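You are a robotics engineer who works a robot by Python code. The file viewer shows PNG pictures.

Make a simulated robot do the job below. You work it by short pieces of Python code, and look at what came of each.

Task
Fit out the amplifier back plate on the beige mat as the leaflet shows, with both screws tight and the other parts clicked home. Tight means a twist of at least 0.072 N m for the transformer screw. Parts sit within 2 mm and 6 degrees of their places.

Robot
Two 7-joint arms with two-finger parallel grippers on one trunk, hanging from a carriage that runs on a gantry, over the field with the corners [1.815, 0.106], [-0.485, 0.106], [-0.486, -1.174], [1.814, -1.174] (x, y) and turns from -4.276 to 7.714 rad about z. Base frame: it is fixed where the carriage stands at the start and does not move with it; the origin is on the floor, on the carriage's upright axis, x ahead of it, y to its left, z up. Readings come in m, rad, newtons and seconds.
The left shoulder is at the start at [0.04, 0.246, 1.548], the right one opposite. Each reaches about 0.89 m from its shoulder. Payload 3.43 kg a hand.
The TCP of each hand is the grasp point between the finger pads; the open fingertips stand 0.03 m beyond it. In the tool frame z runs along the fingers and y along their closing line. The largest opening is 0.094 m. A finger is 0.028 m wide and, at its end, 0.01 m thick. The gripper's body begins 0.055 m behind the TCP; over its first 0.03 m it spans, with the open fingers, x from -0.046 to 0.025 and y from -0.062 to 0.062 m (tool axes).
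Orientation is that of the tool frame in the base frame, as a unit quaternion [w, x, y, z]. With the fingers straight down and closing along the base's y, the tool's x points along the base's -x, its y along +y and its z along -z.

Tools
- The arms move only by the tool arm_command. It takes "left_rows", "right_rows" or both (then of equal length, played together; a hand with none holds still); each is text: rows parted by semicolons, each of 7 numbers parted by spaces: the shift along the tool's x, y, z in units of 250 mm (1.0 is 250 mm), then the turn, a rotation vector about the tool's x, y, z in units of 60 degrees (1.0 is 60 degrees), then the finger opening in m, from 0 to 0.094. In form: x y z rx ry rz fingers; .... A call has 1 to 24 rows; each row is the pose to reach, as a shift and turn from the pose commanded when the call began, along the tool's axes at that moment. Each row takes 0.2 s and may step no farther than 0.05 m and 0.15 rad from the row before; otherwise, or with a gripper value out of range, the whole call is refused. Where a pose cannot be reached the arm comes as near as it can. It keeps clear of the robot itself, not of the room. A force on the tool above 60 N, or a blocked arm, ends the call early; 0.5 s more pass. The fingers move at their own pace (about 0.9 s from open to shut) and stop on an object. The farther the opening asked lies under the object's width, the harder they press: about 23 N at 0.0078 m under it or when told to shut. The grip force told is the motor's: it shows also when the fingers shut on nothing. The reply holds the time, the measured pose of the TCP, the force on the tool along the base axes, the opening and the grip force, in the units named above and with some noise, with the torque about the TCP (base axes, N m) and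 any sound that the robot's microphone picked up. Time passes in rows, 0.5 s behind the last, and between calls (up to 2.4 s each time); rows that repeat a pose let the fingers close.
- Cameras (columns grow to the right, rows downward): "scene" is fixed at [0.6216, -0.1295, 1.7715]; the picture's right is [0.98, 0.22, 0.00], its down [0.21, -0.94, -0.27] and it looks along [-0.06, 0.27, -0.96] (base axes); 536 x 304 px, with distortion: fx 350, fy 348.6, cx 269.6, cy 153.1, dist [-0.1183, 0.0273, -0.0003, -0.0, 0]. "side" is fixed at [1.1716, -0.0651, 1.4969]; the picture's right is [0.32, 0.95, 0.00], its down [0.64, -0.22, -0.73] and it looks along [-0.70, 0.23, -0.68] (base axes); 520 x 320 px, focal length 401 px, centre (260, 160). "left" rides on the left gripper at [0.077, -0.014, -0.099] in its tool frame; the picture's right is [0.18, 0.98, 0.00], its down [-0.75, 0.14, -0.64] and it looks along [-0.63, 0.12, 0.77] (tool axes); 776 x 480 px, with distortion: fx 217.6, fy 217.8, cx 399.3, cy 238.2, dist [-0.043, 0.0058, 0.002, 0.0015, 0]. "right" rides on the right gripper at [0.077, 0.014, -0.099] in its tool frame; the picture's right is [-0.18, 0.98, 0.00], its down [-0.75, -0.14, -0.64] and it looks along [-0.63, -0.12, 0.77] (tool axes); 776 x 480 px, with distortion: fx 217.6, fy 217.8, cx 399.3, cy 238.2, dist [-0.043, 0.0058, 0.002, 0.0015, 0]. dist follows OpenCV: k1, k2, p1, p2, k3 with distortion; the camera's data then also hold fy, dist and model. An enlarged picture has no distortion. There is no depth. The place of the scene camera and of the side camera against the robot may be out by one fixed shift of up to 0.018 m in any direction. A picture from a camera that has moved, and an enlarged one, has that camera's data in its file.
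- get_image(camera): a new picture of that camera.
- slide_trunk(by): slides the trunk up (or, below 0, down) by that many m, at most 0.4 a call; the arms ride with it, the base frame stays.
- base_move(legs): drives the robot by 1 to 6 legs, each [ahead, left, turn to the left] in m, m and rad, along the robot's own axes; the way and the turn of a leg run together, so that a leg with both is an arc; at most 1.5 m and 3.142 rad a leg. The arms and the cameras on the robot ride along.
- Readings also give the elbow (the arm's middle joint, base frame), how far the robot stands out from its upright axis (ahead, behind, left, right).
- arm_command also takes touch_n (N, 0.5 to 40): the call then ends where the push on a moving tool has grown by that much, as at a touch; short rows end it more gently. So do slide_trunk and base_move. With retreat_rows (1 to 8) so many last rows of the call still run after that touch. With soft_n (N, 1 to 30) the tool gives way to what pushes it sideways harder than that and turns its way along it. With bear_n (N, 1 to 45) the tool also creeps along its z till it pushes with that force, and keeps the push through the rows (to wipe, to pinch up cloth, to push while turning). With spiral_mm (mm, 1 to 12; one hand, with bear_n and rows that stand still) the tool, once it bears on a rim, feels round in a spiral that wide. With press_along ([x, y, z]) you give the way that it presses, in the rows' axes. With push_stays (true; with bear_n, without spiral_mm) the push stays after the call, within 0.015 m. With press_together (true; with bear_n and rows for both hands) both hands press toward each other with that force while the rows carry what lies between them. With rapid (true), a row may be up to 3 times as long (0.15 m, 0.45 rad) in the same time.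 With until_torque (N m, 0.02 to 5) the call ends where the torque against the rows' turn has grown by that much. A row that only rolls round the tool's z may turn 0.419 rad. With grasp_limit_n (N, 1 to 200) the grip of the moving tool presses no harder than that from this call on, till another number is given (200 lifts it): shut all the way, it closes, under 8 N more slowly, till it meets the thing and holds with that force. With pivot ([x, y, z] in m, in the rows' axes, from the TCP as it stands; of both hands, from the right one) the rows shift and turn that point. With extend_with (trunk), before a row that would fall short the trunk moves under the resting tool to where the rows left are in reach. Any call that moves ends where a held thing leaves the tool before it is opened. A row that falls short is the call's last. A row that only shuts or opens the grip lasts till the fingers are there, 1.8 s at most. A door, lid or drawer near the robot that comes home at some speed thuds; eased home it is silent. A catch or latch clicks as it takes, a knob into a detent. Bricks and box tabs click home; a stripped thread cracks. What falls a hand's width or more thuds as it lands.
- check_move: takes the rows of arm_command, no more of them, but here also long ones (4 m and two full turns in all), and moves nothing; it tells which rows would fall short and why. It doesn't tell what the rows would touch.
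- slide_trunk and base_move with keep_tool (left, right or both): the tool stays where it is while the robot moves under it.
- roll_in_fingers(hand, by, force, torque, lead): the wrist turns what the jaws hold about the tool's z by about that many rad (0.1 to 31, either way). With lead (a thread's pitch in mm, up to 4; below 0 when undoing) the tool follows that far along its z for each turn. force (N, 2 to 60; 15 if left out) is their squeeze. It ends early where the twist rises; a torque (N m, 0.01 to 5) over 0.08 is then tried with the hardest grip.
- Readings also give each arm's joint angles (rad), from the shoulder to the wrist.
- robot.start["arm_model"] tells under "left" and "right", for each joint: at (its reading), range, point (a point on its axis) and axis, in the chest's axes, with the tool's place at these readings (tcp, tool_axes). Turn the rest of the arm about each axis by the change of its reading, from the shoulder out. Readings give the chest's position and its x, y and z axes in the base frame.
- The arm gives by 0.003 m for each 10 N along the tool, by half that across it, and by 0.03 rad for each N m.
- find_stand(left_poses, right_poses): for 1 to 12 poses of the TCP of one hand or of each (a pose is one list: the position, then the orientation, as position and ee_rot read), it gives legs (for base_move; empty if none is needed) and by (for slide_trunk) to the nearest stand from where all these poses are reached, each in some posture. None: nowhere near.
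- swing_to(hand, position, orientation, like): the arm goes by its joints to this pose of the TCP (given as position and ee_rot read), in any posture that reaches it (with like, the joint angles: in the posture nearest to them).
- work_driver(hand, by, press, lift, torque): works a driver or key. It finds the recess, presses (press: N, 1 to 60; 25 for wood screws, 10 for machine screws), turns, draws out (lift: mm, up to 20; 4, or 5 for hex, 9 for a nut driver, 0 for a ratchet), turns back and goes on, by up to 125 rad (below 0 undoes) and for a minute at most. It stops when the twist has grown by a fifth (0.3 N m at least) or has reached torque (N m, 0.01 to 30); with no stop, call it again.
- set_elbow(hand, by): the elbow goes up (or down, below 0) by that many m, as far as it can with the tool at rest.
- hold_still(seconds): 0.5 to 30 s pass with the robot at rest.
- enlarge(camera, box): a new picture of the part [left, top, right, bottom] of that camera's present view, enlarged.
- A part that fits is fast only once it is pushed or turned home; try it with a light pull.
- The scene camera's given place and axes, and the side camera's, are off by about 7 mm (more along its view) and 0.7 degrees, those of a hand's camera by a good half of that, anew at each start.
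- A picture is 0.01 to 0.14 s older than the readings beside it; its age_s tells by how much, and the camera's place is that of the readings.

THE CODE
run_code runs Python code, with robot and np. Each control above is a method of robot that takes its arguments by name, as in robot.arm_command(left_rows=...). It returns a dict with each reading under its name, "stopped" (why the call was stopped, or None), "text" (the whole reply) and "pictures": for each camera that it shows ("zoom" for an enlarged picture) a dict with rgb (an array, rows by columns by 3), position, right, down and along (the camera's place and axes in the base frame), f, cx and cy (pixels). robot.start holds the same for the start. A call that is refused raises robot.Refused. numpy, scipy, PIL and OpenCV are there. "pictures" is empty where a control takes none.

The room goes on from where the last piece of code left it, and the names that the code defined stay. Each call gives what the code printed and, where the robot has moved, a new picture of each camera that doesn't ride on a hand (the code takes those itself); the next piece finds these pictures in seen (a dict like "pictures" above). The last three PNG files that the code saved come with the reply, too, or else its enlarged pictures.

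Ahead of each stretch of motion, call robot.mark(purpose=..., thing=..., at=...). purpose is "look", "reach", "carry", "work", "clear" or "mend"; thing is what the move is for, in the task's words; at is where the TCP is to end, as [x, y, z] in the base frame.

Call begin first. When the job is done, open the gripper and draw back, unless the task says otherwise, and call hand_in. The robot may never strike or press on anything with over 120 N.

Request:
begin()

```text
The code runs in /workdir/runs/start0.
time: 0.0
left_position: [0.5325, 0.3555, 1.0956]
left_ee_rot: [0.001, 0.0, 1.0, 0.0]
left_wrist_force: [0.4, 1.1, 0.5]
left_wrist_torque: [0.01, -0.05, 0.03]
left_grip_width: 0.0942
left_grip_force: 0.0
left_joint angles: [0.365, 0.04, 0.323, 1.412, -0.377, -1.784, 0.052]
left_elbow: [0.1896, 0.2699, 1.2423]
right_position: [0.5208, -0.1226, 1.1159]
right_ee_rot: [0.0, 0.0, 1.0, 0.0]
right_wrist_force: [0.3, 0.3, -0.5]
right_wrist_torque: [0.0, 0.0, 0.0]
right_grip_width: 0.0942
right_grip_force: 0.0
right_joint angles: [0.323, -0.08, -0.244, 1.511, 0.012, -1.845, 0.246]
right_elbow: [0.1757, -0.2121, 1.2352]
trunk travel left (down, up): [-0.781, 0.0]
robot x, y, heading: [-0.0016, 0.0014, 0.002]
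stands out: [0.579, 0.094, 0.418, 0.308]
chest position: [-0.0, -0.0009, 1.5486]
chest axes: [[1.0, 0.0, 0.0], [0.0, 1.0, 0.0], [0.0, 0.0, 1.0]]
at 0 s; pictures: scene, side
```

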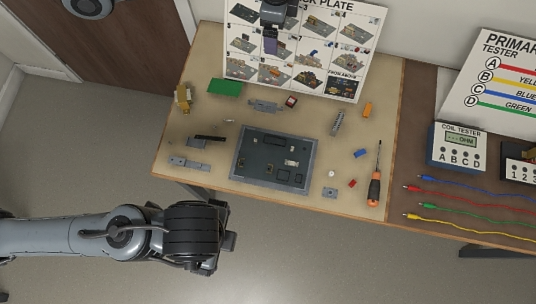

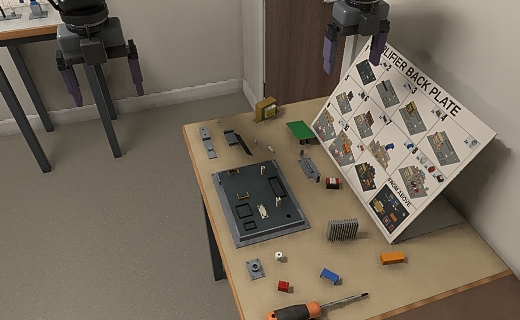

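```python
from PIL import Image
import cv2, os
print(robot.start.keys())
def save(p,name):
    Image.fromarray(p['rgb']).save(name)
r=robot.get_image(camera='left'); print(r['text']); save(r['pictures']['left'],'l0.png'); L0=r['pictures']['left']
print({k:v for k,v in L0.items() if k!='rgb'})
r=robot.get_image(camera='right'); save(r['pictures']['right'],'r0.png'); R0=r['pictures']['right']
r=robot.enlarge(camera='side',box=[305,30,505,250]); print(r['text']); z=r['pictures']['zoom']; save(z,'z0.png'); print({k:v for k,v in z.items() if k!='rgb'}, z['rgb'].shape)
print(os.listdir('.'))
print(robot.start['arm_model'])
```

```text
dict_keys(['stopped', 'text', 'time', 'left_position', 'left_ee_rot', 'left_wrist_force', 'left_wrist_torque', 'left_grip_width', 'left_grip_force', 'left_joint angles', 'left_elbow', 'right_position', 'right_ee_rot', 'right_wrist_force', 'right_wrist_torque', 'right_grip_width', 'right_grip_force', 'right_joint angles', 'right_elbow', 'trunk travel left (down, up)', 'robot x, y, heading', 'stands out', 'chest position', 'chest axes', 'pictures', 'arm_model'])
taken
{'position': array([0.4554, 0.3416, 1.193 ]), 'right': array([-0.1849,  0.9828,  0.002 ]), 'down': array([0.7532, 0.1404, 0.6426]), 'along': array([ 0.6312,  0.1202, -0.7662]), 'f': 217.6, 'cx': 399.3, 'cy': 238.2, 'fy': 217.8, 'dist': array([-0.043 ,  0.0058,  0.002 ,  0.0015,  0.    ]), 'model': 'radial', 'age_s': 0.032}
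1.45 times; it has an f, cx and cy of its own
{'position': array([ 1.1716, -0.0651,  1.4969]), 'right': array([0.3185, 0.9479, 0.    ]), 'down': array([ 0.6435, -0.2162, -0.7342]), 'along': array([-0.696 ,  0.2338, -0.6789]), 'f': 583.4, 'cx': 141.8, 'cy': 189.1, 'age_s': 0.034} (320, 520, 3)
['now.json', '.link', '.new', '.mark', 'z0.png', '.shown', 'l0.png', 'printed.txt', 'pics', 'r0.png']
{'left': {'at': [0.3639, 0.03979, 0.32376, 1.41162, -0.37769, -1.78425, 0.05306], 'range': [[-1.15192, 2.96706], [-0.40143, 2.56563], [-2.56563, 2.56563], [0.03491, 2.51327], [-1.46608, 1.46608], [-2.00713, 2.00713], [-3.00197, 3.00197]], 'point': [[0.04, 0.1732, 0.0], [0.04, 0.2462, 0.0], [0.0762, 0.2502, -0.0949], [0.1881, 0.2696, -0.3054], [0.457, 0.3598, -0.2802], [0.5333, 0.3558, -0.2637], [0.5333, 0.3558, -0.3187]], 'axis': [[0.0, -1.0, 0.0], [0.9345, 0.0, 0.356], [-0.3557, -0.0397, 0.9338], [0.3106, -0.9473, 0.078], [-0.2115, 0.0112, 0.9773], [-0.053, -0.9986, -0.0001], [0.0, -0.0001, 1.0]], 'slides': [False, False, False, False, False, False, False], 'tcp': [0.5333, 0.3558, -0.4537], 'tool_axes': [[-1.0, 0.0, 0.0], [0.0, 1.0, 0.0001], [0.0, 0.0001, -1.0]]}, 'right': {'at': [0.32358, -0.08029, -0.24487, 1.51146, 0.01257, -1.84429, 0.24539], 'range': [[-1.15192, 2.96706], [-0.40143, 2.56563], [-2.56563, 2.56563], [0.03491, 2.51327], [-1.46608, 1.46608], [-2.00713, 2.00713], [-3.00197, 3.00197]], 'point': [[0.04, -0.1732, 0.0], [0.04, -0.2462, 0.0], [0.0722, -0.238, -0.096], [0.176, -0.2115, -0.3099], [0.4476, -0.1397, -0.2636], [0.5206, -0.1215, -0.2424], [0.5206, -0.1215, -0.2974]], 'axis': [[0.0, -1.0, 0.0], [-0.9481, 0.0, -0.318], [0.317, 0.0802, -0.945], [0.2547, -0.967, 0.0033], [0.2622, 0.0657, -0.9628], [0.243, -0.97, 0.0], [0.0001, 0.0001, -1.0]], 'slides': [False, False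, False, False, False, False, False], 'tcp': [0.5206, -0.1215, -0.4324], 'tool_axes': [[-1.0, 0.0, -0.0001], [0.0, 1.0, 0.0001], [0.0001, 0.0001, -1.0]]}}
at 0 s; pictures: l0.png, r0.png, z0.png
```

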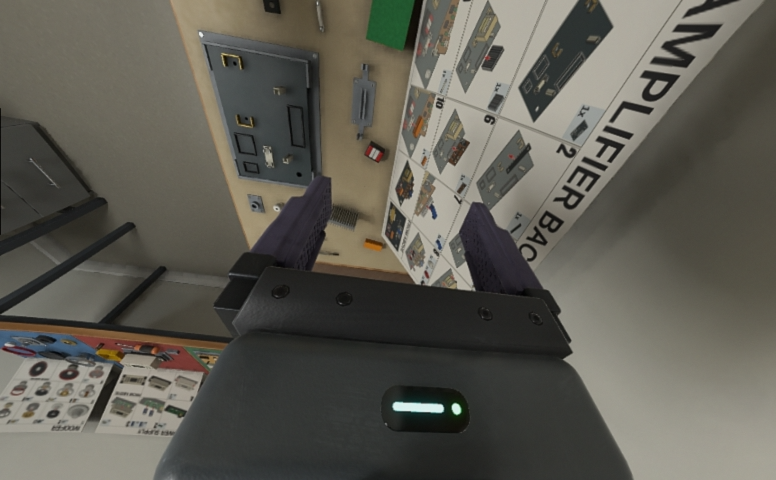

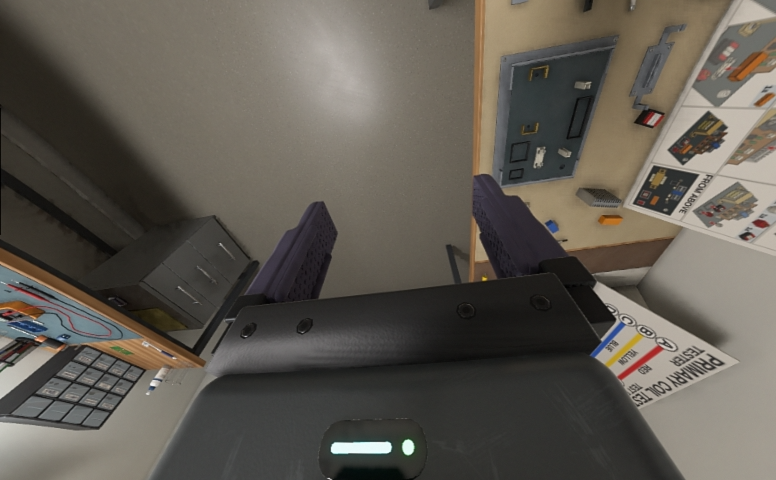

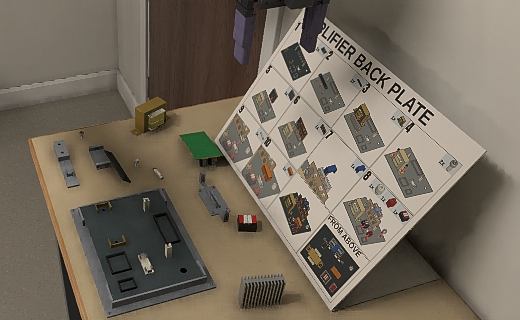

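```python
import time
t=time.time()
r=robot.enlarge(camera='side',box=[340,60,340+86,60+53]); z=r['pictures']['zoom']; print(r['text'],{k:v for k,v in z.items() if k!='rgb'}, z['rgb'].shape, time.time()-t); save(z,'a.png')
r=robot.enlarge(camera='scene',box=[220,20,220+89,20+50]); z=r['pictures']['zoom']; print(r['text'],{k:v for k,v in z.items() if k!='rgb'}, z['rgb'].shape); save(z,'b.png')
r=robot.enlarge(camera='left',box=[500,20,500+129,20+80]); z=r['pictures']['zoom']; print(r['text'],{k:v for k,v in z.items() if k!='rgb'}, z['rgb'].shape); save(z,'c.png')
print({k:v for k,v in robot.start['pictures']['scene'].items() if k!='rgb'})
```

```text
6.04 times; it has an f, cx and cy of its own {'position': array([ 1.1716, -0.0651,  1.4969]), 'right': array([0.3185, 0.9479, 0.    ]), 'down': array([ 0.6435, -0.2162, -0.7342]), 'along': array([-0.696 ,  0.2338, -0.6789]), 'f': 2421.8, 'cx': -482.6, 'cy': 603.8, 'age_s': 0.034} (320, 520, 3) 0.331866979598999
5.86 times; it has an f, cx and cy of its own {'position': array([ 0.6216, -0.1295,  1.7715]), 'right': array([0.9756, 0.2194, 0.    ]), 'down': array([ 0.2111, -0.9384, -0.2736]), 'along': array([-0.06  ,  0.2669, -0.9619]), 'f': 2052.0, 'cx': 298.4, 'cy': 798.7, 'age_s': 0.034} (306, 536, 3)
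5.13 times; it has an f, cx and cy of its own {'position': array([0.4554, 0.3416, 1.193 ]), 'right': array([-0.1849,  0.9828,  0.002 ]), 'down': array([0.7532, 0.1404, 0.6426]), 'along': array([ 0.6312,  0.1202, -0.7662]), 'f': 1115.6, 'cx': -508.7, 'cy': 1209.6, 'age_s': 0.032} (481, 776, 3)
{'position': array([ 0.6216, -0.1295,  1.7715]), 'right': array([0.9756, 0.2194, 0.    ]), 'down': array([ 0.2111, -0.9384, -0.2736]), 'along': array([-0.06  ,  0.2669, -0.9619]), 'f': 350.0, 'cx': 269.6, 'cy': 153.1, 'fy': 348.6, 'dist': array([-0.1183,  0.0273, -0.0003, -0.    ,  0.    ]), 'model': 'radial', 'age_s': 0.034}
at 0 s; pictures: a.png, b.png, c.png
```

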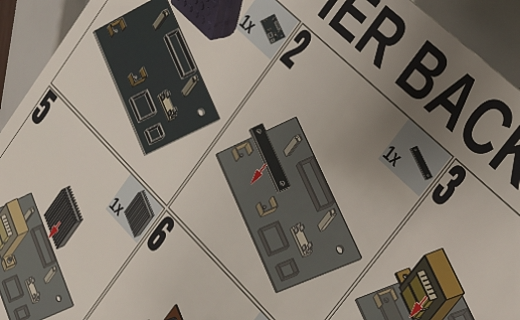

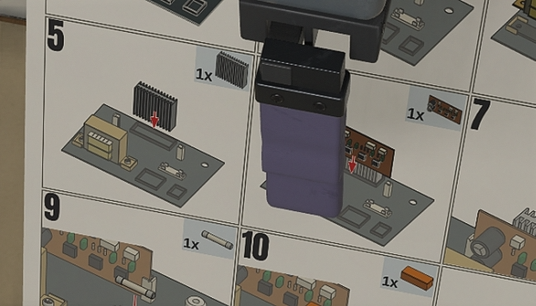

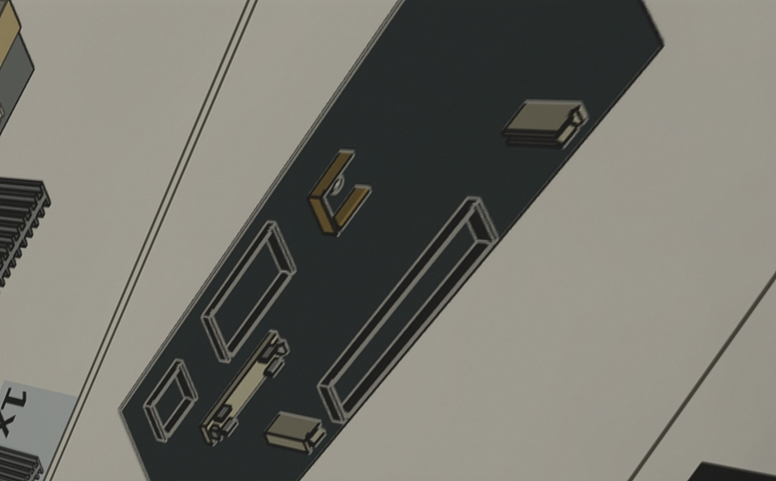

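```python
from scipy.spatial.transform import Rotation as Rot
def camR(c): return np.array([c['right'],c['down'],c['along']],float)
def proj(c,P):
    P=np.atleast_2d(np.asarray(P,float)); q=(P-c['position'])@camR(c).T
    x=q[:,0]/q[:,2]; y=q[:,1]/q[:,2]
    if c.get('dist') is not None:
        k1,k2,p1,p2,k3=c['dist']; r2=x*x+y*y; k=1+k1*r2+k2*r2*r2+k3*r2**3
        x,y=x*k+2*p1*x*y+p2*(r2+2*x*x), y*k+p1*(r2+2*y*y)+2*p2*x*y
    return np.stack([c['f']*x+c['cx'], c.get('fy',c['f'])*y+c['cy']],1)
def ray(c,uv):
    uv=np.atleast_2d(np.asarray(uv,float))
    K=np.array([[c['f'],0,c['cx']],[0,c.get('fy',c['f']),c['cy']],[0,0,1]])
    if c.get('dist') is not None:
        n=cv2.undistortPointsIter(uv.reshape(-1,1,2),K,np.array(c['dist'],float),None,None,(cv2.TERM_CRITERIA_COUNT,60,0)).reshape(-1,2) if hasattr(cv2,'undistortPointsIter') else cv2.undistortPoints(uv.reshape(-1,1,2),K,np.array(c['dist'],float)).reshape(-1,2)
    else: n=np.stack([(uv[:,0]-K[0,2])/K[0,0],(uv[:,1]-K[1,2])/K[1,1]],1)
    d=np.c_[n,np.ones(len(n))]@camR(c); return d/np.linalg.norm(d,axis=1)[:,None]
def hit(c,uv,z):
    d=ray(c,uv); t=(z-c['position'][2])/d[:,2]; return c['position']+d*t[:,None]
def tri(*obs):
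    A=np.zeros((3,3)); b=np.zeros(3); L=[]
    for c,uv in obs:
        d=ray(c,uv)[0]; M=np.eye(3)-np.outer(d,d); A+=M; b+=M@c['position']; L.append((M,c['position']))
    p=np.linalg.solve(A,b); return p,[round(float(np.linalg.norm(M@(p-o)))*1000,1) for M,o in L]
def getcam(name): return robot.get_image(camera=name)['pictures'][name]
def render(name,P,zoom=6,c=None):
    # P: HxWx3 world points -> picture sampled from enlarged tiles
    c=c or getcam(name); H,W=P.shape[:2]; h,w=c['rgb'].shape[:2]
    Pf=P.reshape(-1,3); uv=proj(c,Pf); q=(Pf-c['position'])@camR(c).T
    ok=(q[:,2]>0)&(uv[:,0]>=0)&(uv[:,0]<w)&(uv[:,1]>=0)&(uv[:,1]<h)
    out=cv2.remap(c['rgb'],uv[:,0].reshape(H,W).astype(np.float32),uv[:,1].reshape(H,W).astype(np.float32),cv2.INTER_LINEAR)
    if not ok.any(): return out
    u0,v0=uv[ok].min(0); u1,v1=uv[ok].max(0); tw,th=w/zoom,h/zoom
    nx=max(1,int(np.ceil((u1-u0)/(tw*0.88)))); ny=max(1,int(np.ceil((v1-v0)/(th*0.88))))
    best=np.full(H*W,9.0)
    for i in range(nx):
        for j in range(ny):
            cu=u0+(i+.5)*(u1-u0)/nx; cv_=v0+(j+.5)*(v1-v0)/ny
            if not (ok&(abs(uv[:,0]-cu)<tw/2)&(abs(uv[:,1]-cv_)<th/2)).any(): continue
            l=int(np.clip(cu-tw/2,0,w-tw)); t=int(np.clip(cv_-th/2,0,h-th))
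            z=robot.enlarge(camera=name,box=[l,t,int(l+tw),int(t+th)])['pictures']['zoom']
            zz=dict(z); 
            for k in('position','right','down','along'): zz[k]=c[k]
            zu=proj(zz,Pf); zh,zw=z['rgb'].shape[:2]
            sc=np.maximum(abs(zu[:,0]-(zw-1)/2)/((zw-1)/2),abs(zu[:,1]-(zh-1)/2)/((zh-1)/2))
            m=(sc<0.995)&(sc<best)&(q[:,2]>0); best[m]=sc[m]
            im=cv2.remap(z['rgb'],zu[:,0].reshape(H,W).astype(np.float32),zu[:,1].reshape(H,W).astype(np.float32),cv2.INTER_CUBIC)
            out[m.reshape(H,W)]=im[m.reshape(H,W)]
    return out
def vcam(c,target,f,W,H,up=(0,0,1)):
    a=np.asarray(target,float)-c['position']; a/=np.linalg.norm(a)
    r=np.cross(a,np.asarray(up,float)); r/=np.linalg.norm(r); d=np.cross(a,r)
    return dict(position=np.array(c['position']),right=r,down=d,along=a,f=f,cx=W/2,cy=H/2,W=W,H=H)
def view(name,target,width,W=1000,H=800,up=(0,0,1),zoom=6,fn=None,gain=1.0):
    c=getcam(name); D=np.linalg.norm(np.asarray(target)-c['position'])
    v=vcam(c,target,W*D/width,W,H,up)
    uu,vv=np.meshgrid(np.arange(W),np.arange(H)); d=ray(v,np.c_[uu.ravel(),vv.ravel()])
    v['rgb']=render(name,(v['position']+d).reshape(H,W,3),zoom,c); v['src']={k:x for k,x in c.items() if k!='rgb'}; v['name']=name
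    if gain!=1: v['rgb']=(255*(v['rgb']/255.)**(1/gain)).astype(np.uint8)
    if fn: save(v,fn)
    return v
SC=getcam('scene'); SD=getcam('side')
for a,b in [((224,77),(311,125)),((357,103),(390,243)),((388,8),(497,134)),((229,179),(211,174)),((308,195),(237,247)),((318,140),(311,227)),((243,125),(274,160))]:
    print(tri((SC,a),(SD,b)))
```

```text
(array([0.36976622, 0.35189875, 0.80301287]), [3.6, 3.6])
(array([0.78530417, 0.35295647, 0.7988216 ]), [0.9, 0.9])
(array([0.78364233, 0.50659341, 1.05167742]), [1.2, 1.2])
(array([0.46519979, 0.04248095, 0.79796866]), [2.0, 2.0])
(array([0.69282617, 0.04490518, 0.79854038]), [0.4, 0.4])
(array([0.69082222, 0.21326401, 0.79349375]), [0.8, 0.8])
(array([0.46453554, 0.20969428, 0.79580809]), [0.8, 0.8])
at 0 s; pictures: none, as the robot has not moved
```

```python
BL=np.array([0.36,0.352,0.80]); ex=np.array([1,0,0.]); eu=np.array([0,0.1536,0.2528]); eu/=np.linalg.norm(eu)
def leaf(name,a0,a1,b0,b1,res,fn):
    aa,bb=np.meshgrid(np.arange(a0,a1,res),np.arange(b1,b0,-res))
    P=BL+aa[...,None]*ex+bb[...,None]*eu
    im=render(name,P); im=(255*(im/255.)**0.75).astype(np.uint8); Image.fromarray(im).save(fn)
leaf('side',0,0.435,-0.01,0.30,0.00028,'leaf_side.png')
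leaf('scene',0,0.435,-0.01,0.30,0.00028,'leaf_scene.png')
VS=view('scene',[0.58,0.17,0.79],0.68,1600,1000,up=(0,1,0),fn='mat_scene.png',gain=1.3)
```

```text
at 0 s; pictures: leaf_side.png, leaf_scene.png, mat_scene.png
```

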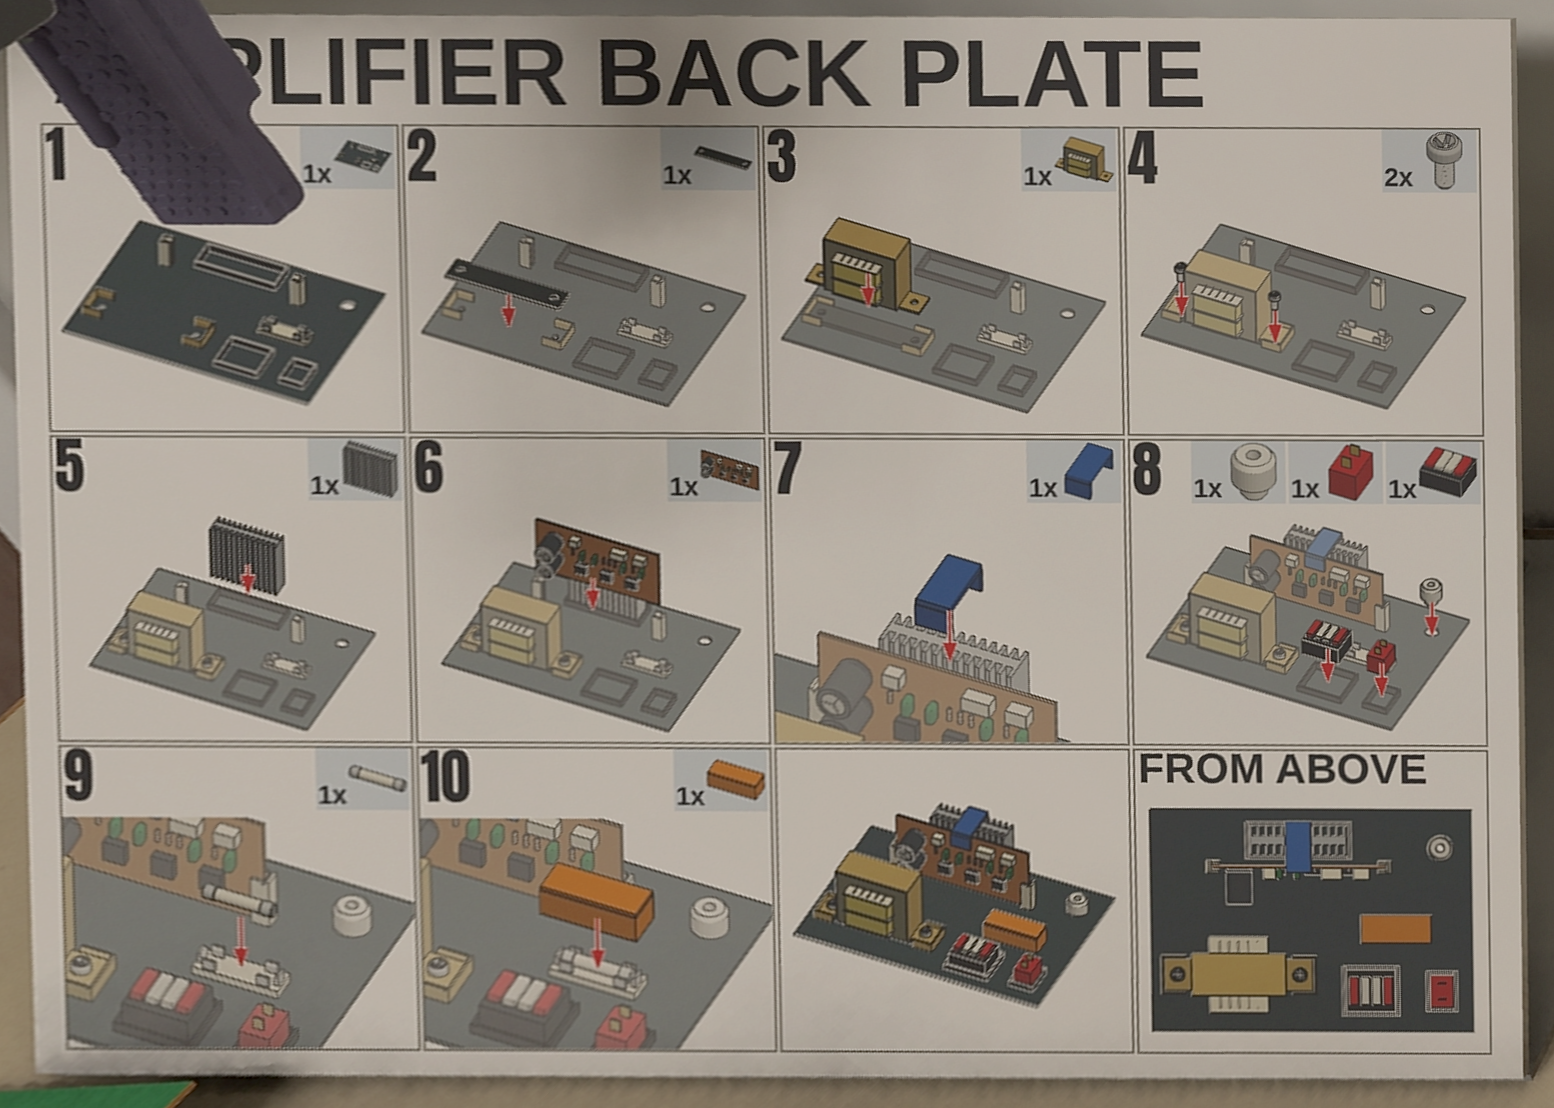

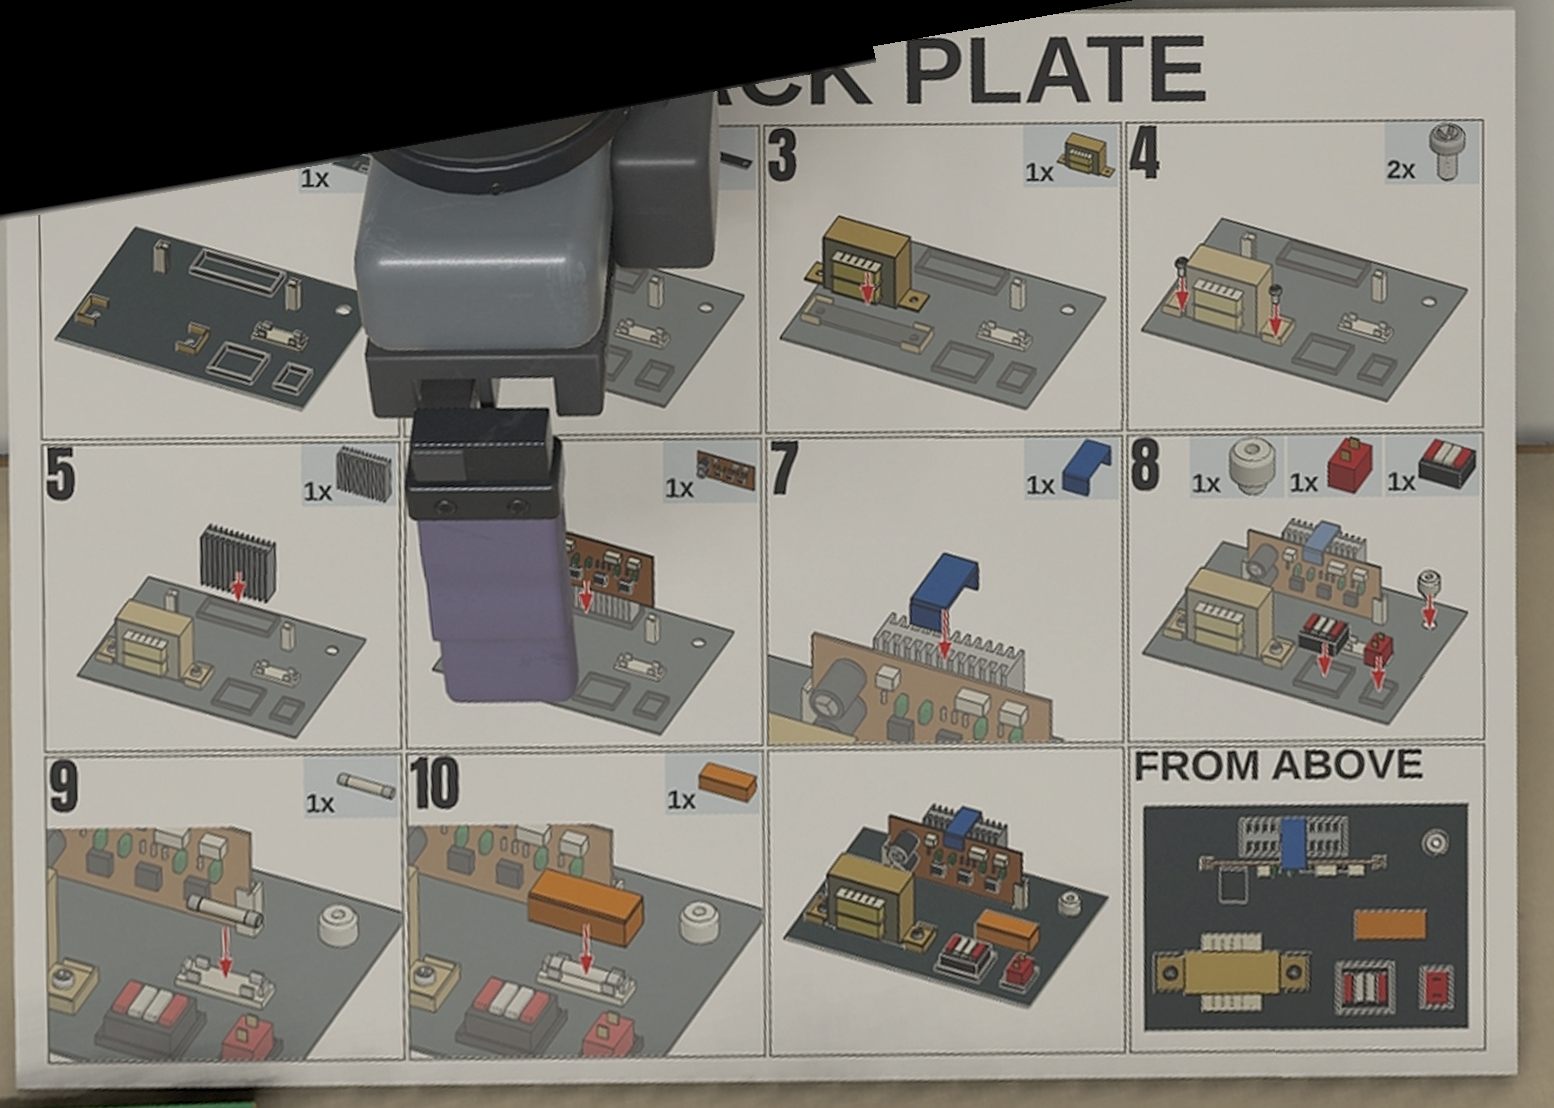

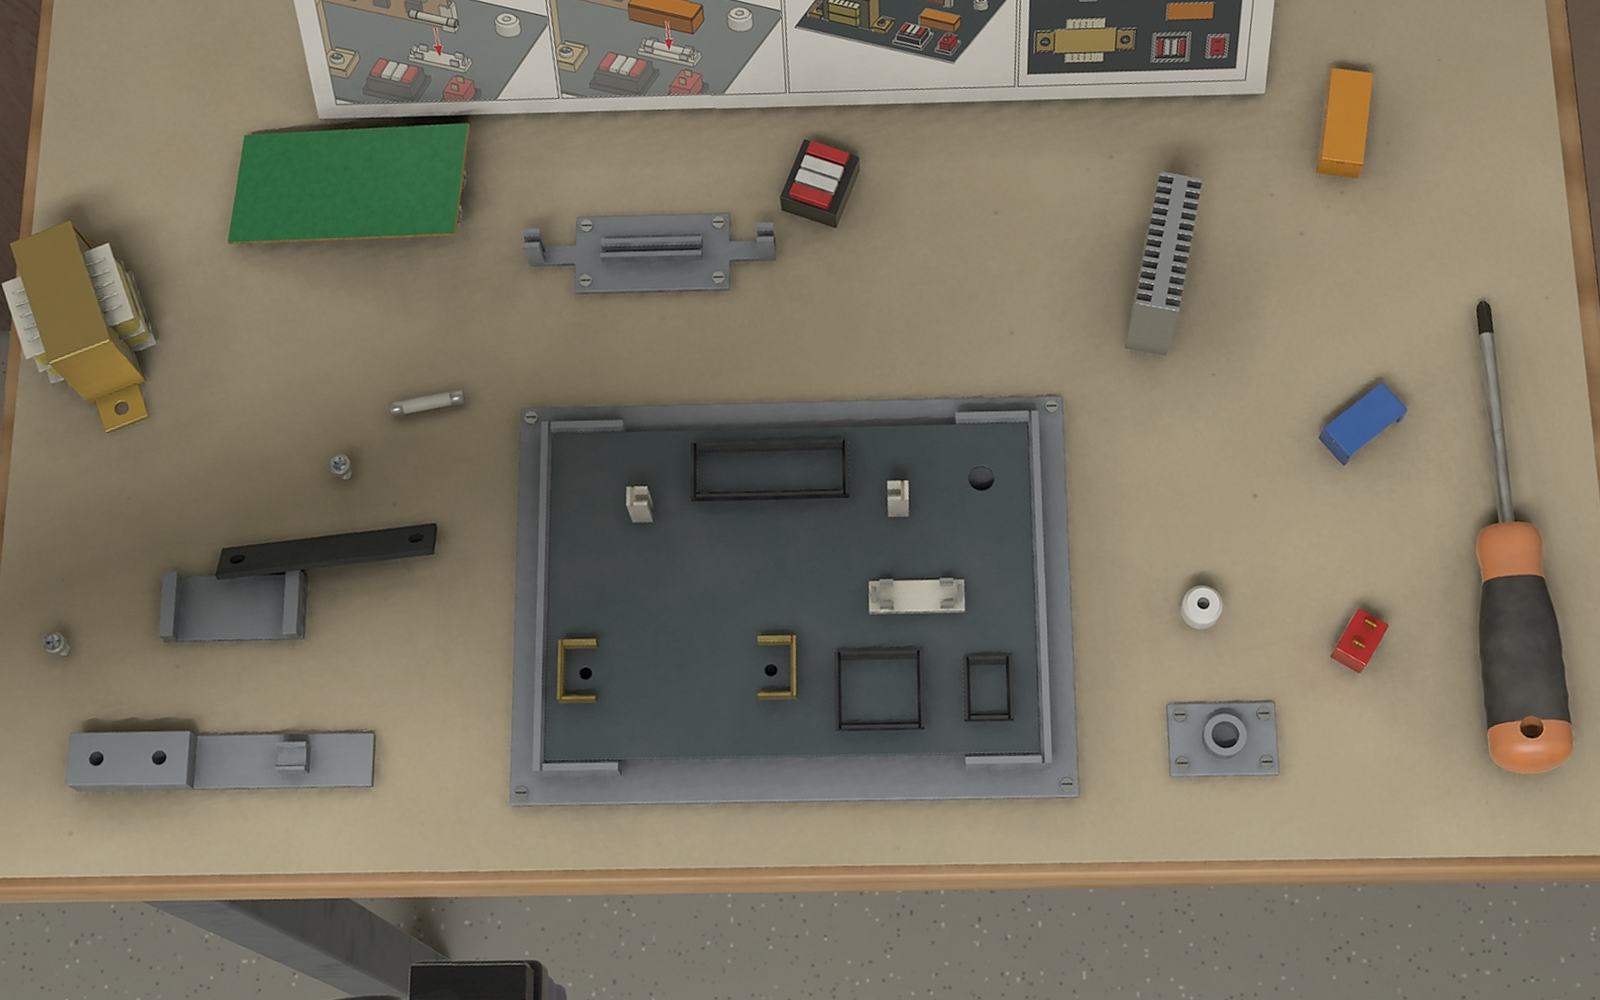

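```python
VD=view('side',[0.58,0.17,0.79],0.52,1400,1400,fn='mat_side.png',gain=1.3)
VL=view('left',[0.52,0.17,0.79],0.52,1400,1000,up=(0,1,0),fn='mat_left.png',gain=1.3,zoom=5)
VR=view('right',[0.58,0.17,0.79],0.52,1400,1000,up=(0,1,0),fn='mat_right.png',gain=1.3,zoom=5)
```

```text
at 0 s; pictures: mat_side.png, mat_left.png, mat_right.png
```

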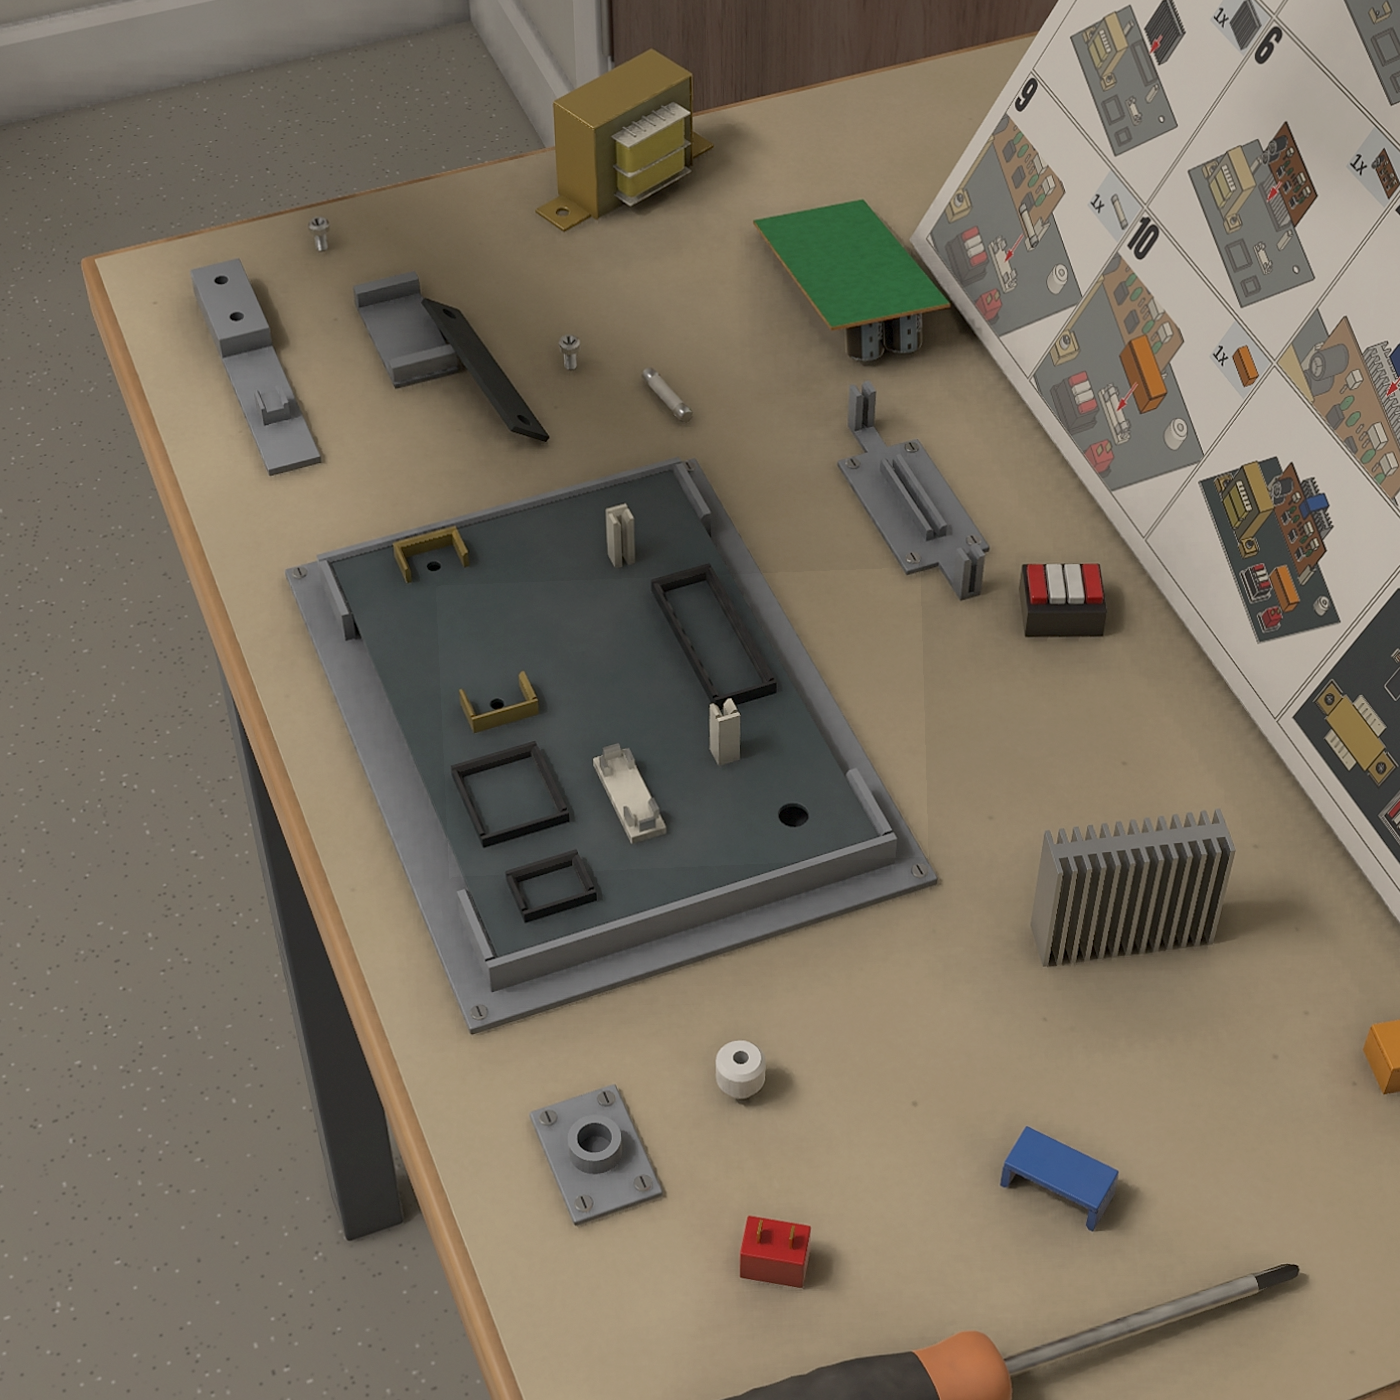

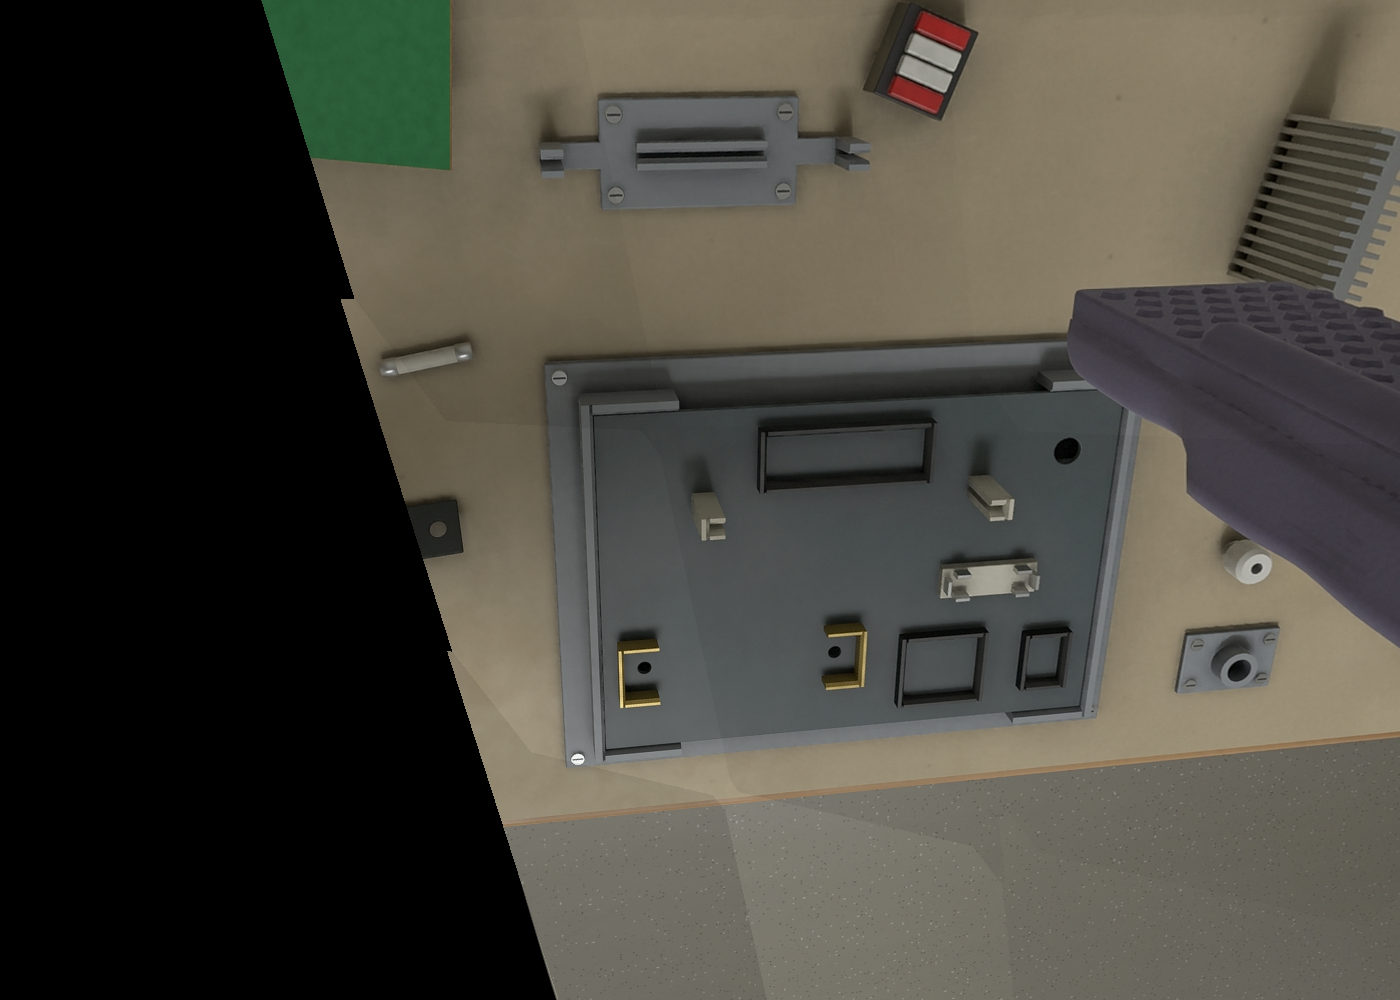

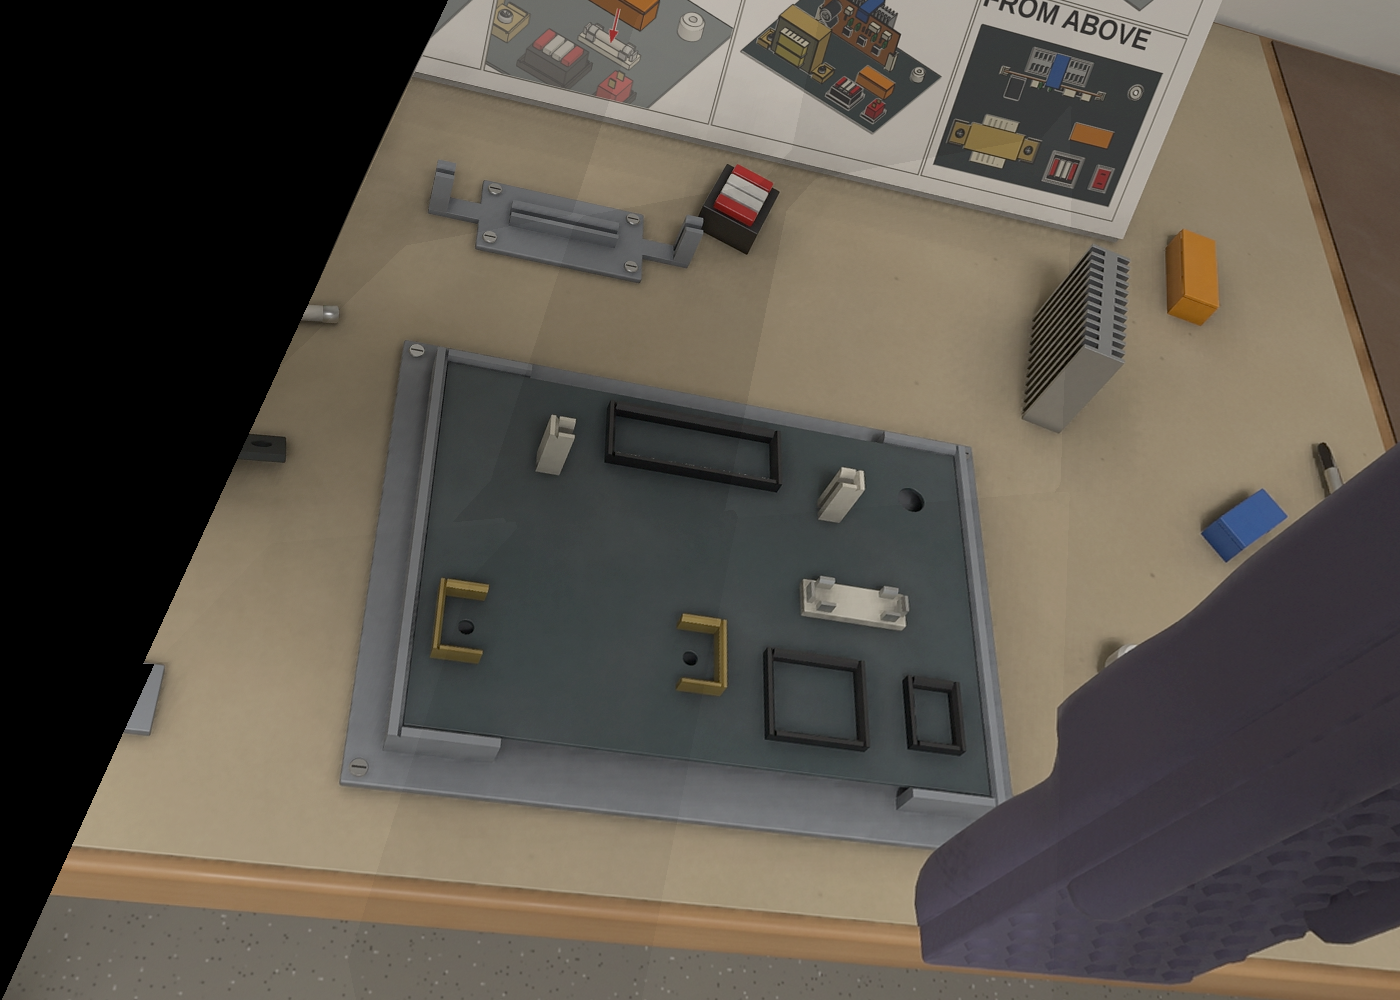

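```python
np.set_printoptions(precision=4,suppress=True,linewidth=160)
for i in range(4):
    r=robot.get_image(camera='left'); c=r['pictures']['left']; print(c['position'],c['along'],c['right'],c['age_s'],list(r.keys()))
print([m for m in dir(robot) if not m.startswith('_')])
print(robot.check_move(left_rows='0 0 0.2 0 0 0 0.094')['text'])
a=view('side',[0.39,0.31,0.81],0.14,900,700,fn='a.png',gain=1.6)
b=view('scene',[0.39,0.31,0.81],0.16,900,700,up=(0,1,0),fn='b.png',gain=1.6)
leaf('side',0.21,0.425,-0.005,0.175,0.00015,'c.png')
```

```text
[0.4554 0.3416 1.193 ] [ 0.6312  0.1202 -0.7662] [-0.1849  0.9828  0.002 ] 0.032 ['stopped', 'text', 'taken', 'pictures']
[0.4554 0.3416 1.193 ] [ 0.6312  0.1202 -0.7662] [-0.1849  0.9828  0.002 ] 0.032 ['stopped', 'text', 'taken', 'pictures']
[0.4554 0.3416 1.193 ] [ 0.6312  0.1202 -0.7662] [-0.1849  0.9828  0.002 ] 0.032 ['stopped', 'text', 'taken', 'pictures']
[0.4554 0.3416 1.193 ] [ 0.6312  0.1202 -0.7662] [-0.1849  0.9828  0.002 ] 0.032 ['stopped', 'text', 'taken', 'pictures']
['Refused', 'start']
every row is in reach
at 0 s; pictures: scene, side, a.png, b.png, c.png
```

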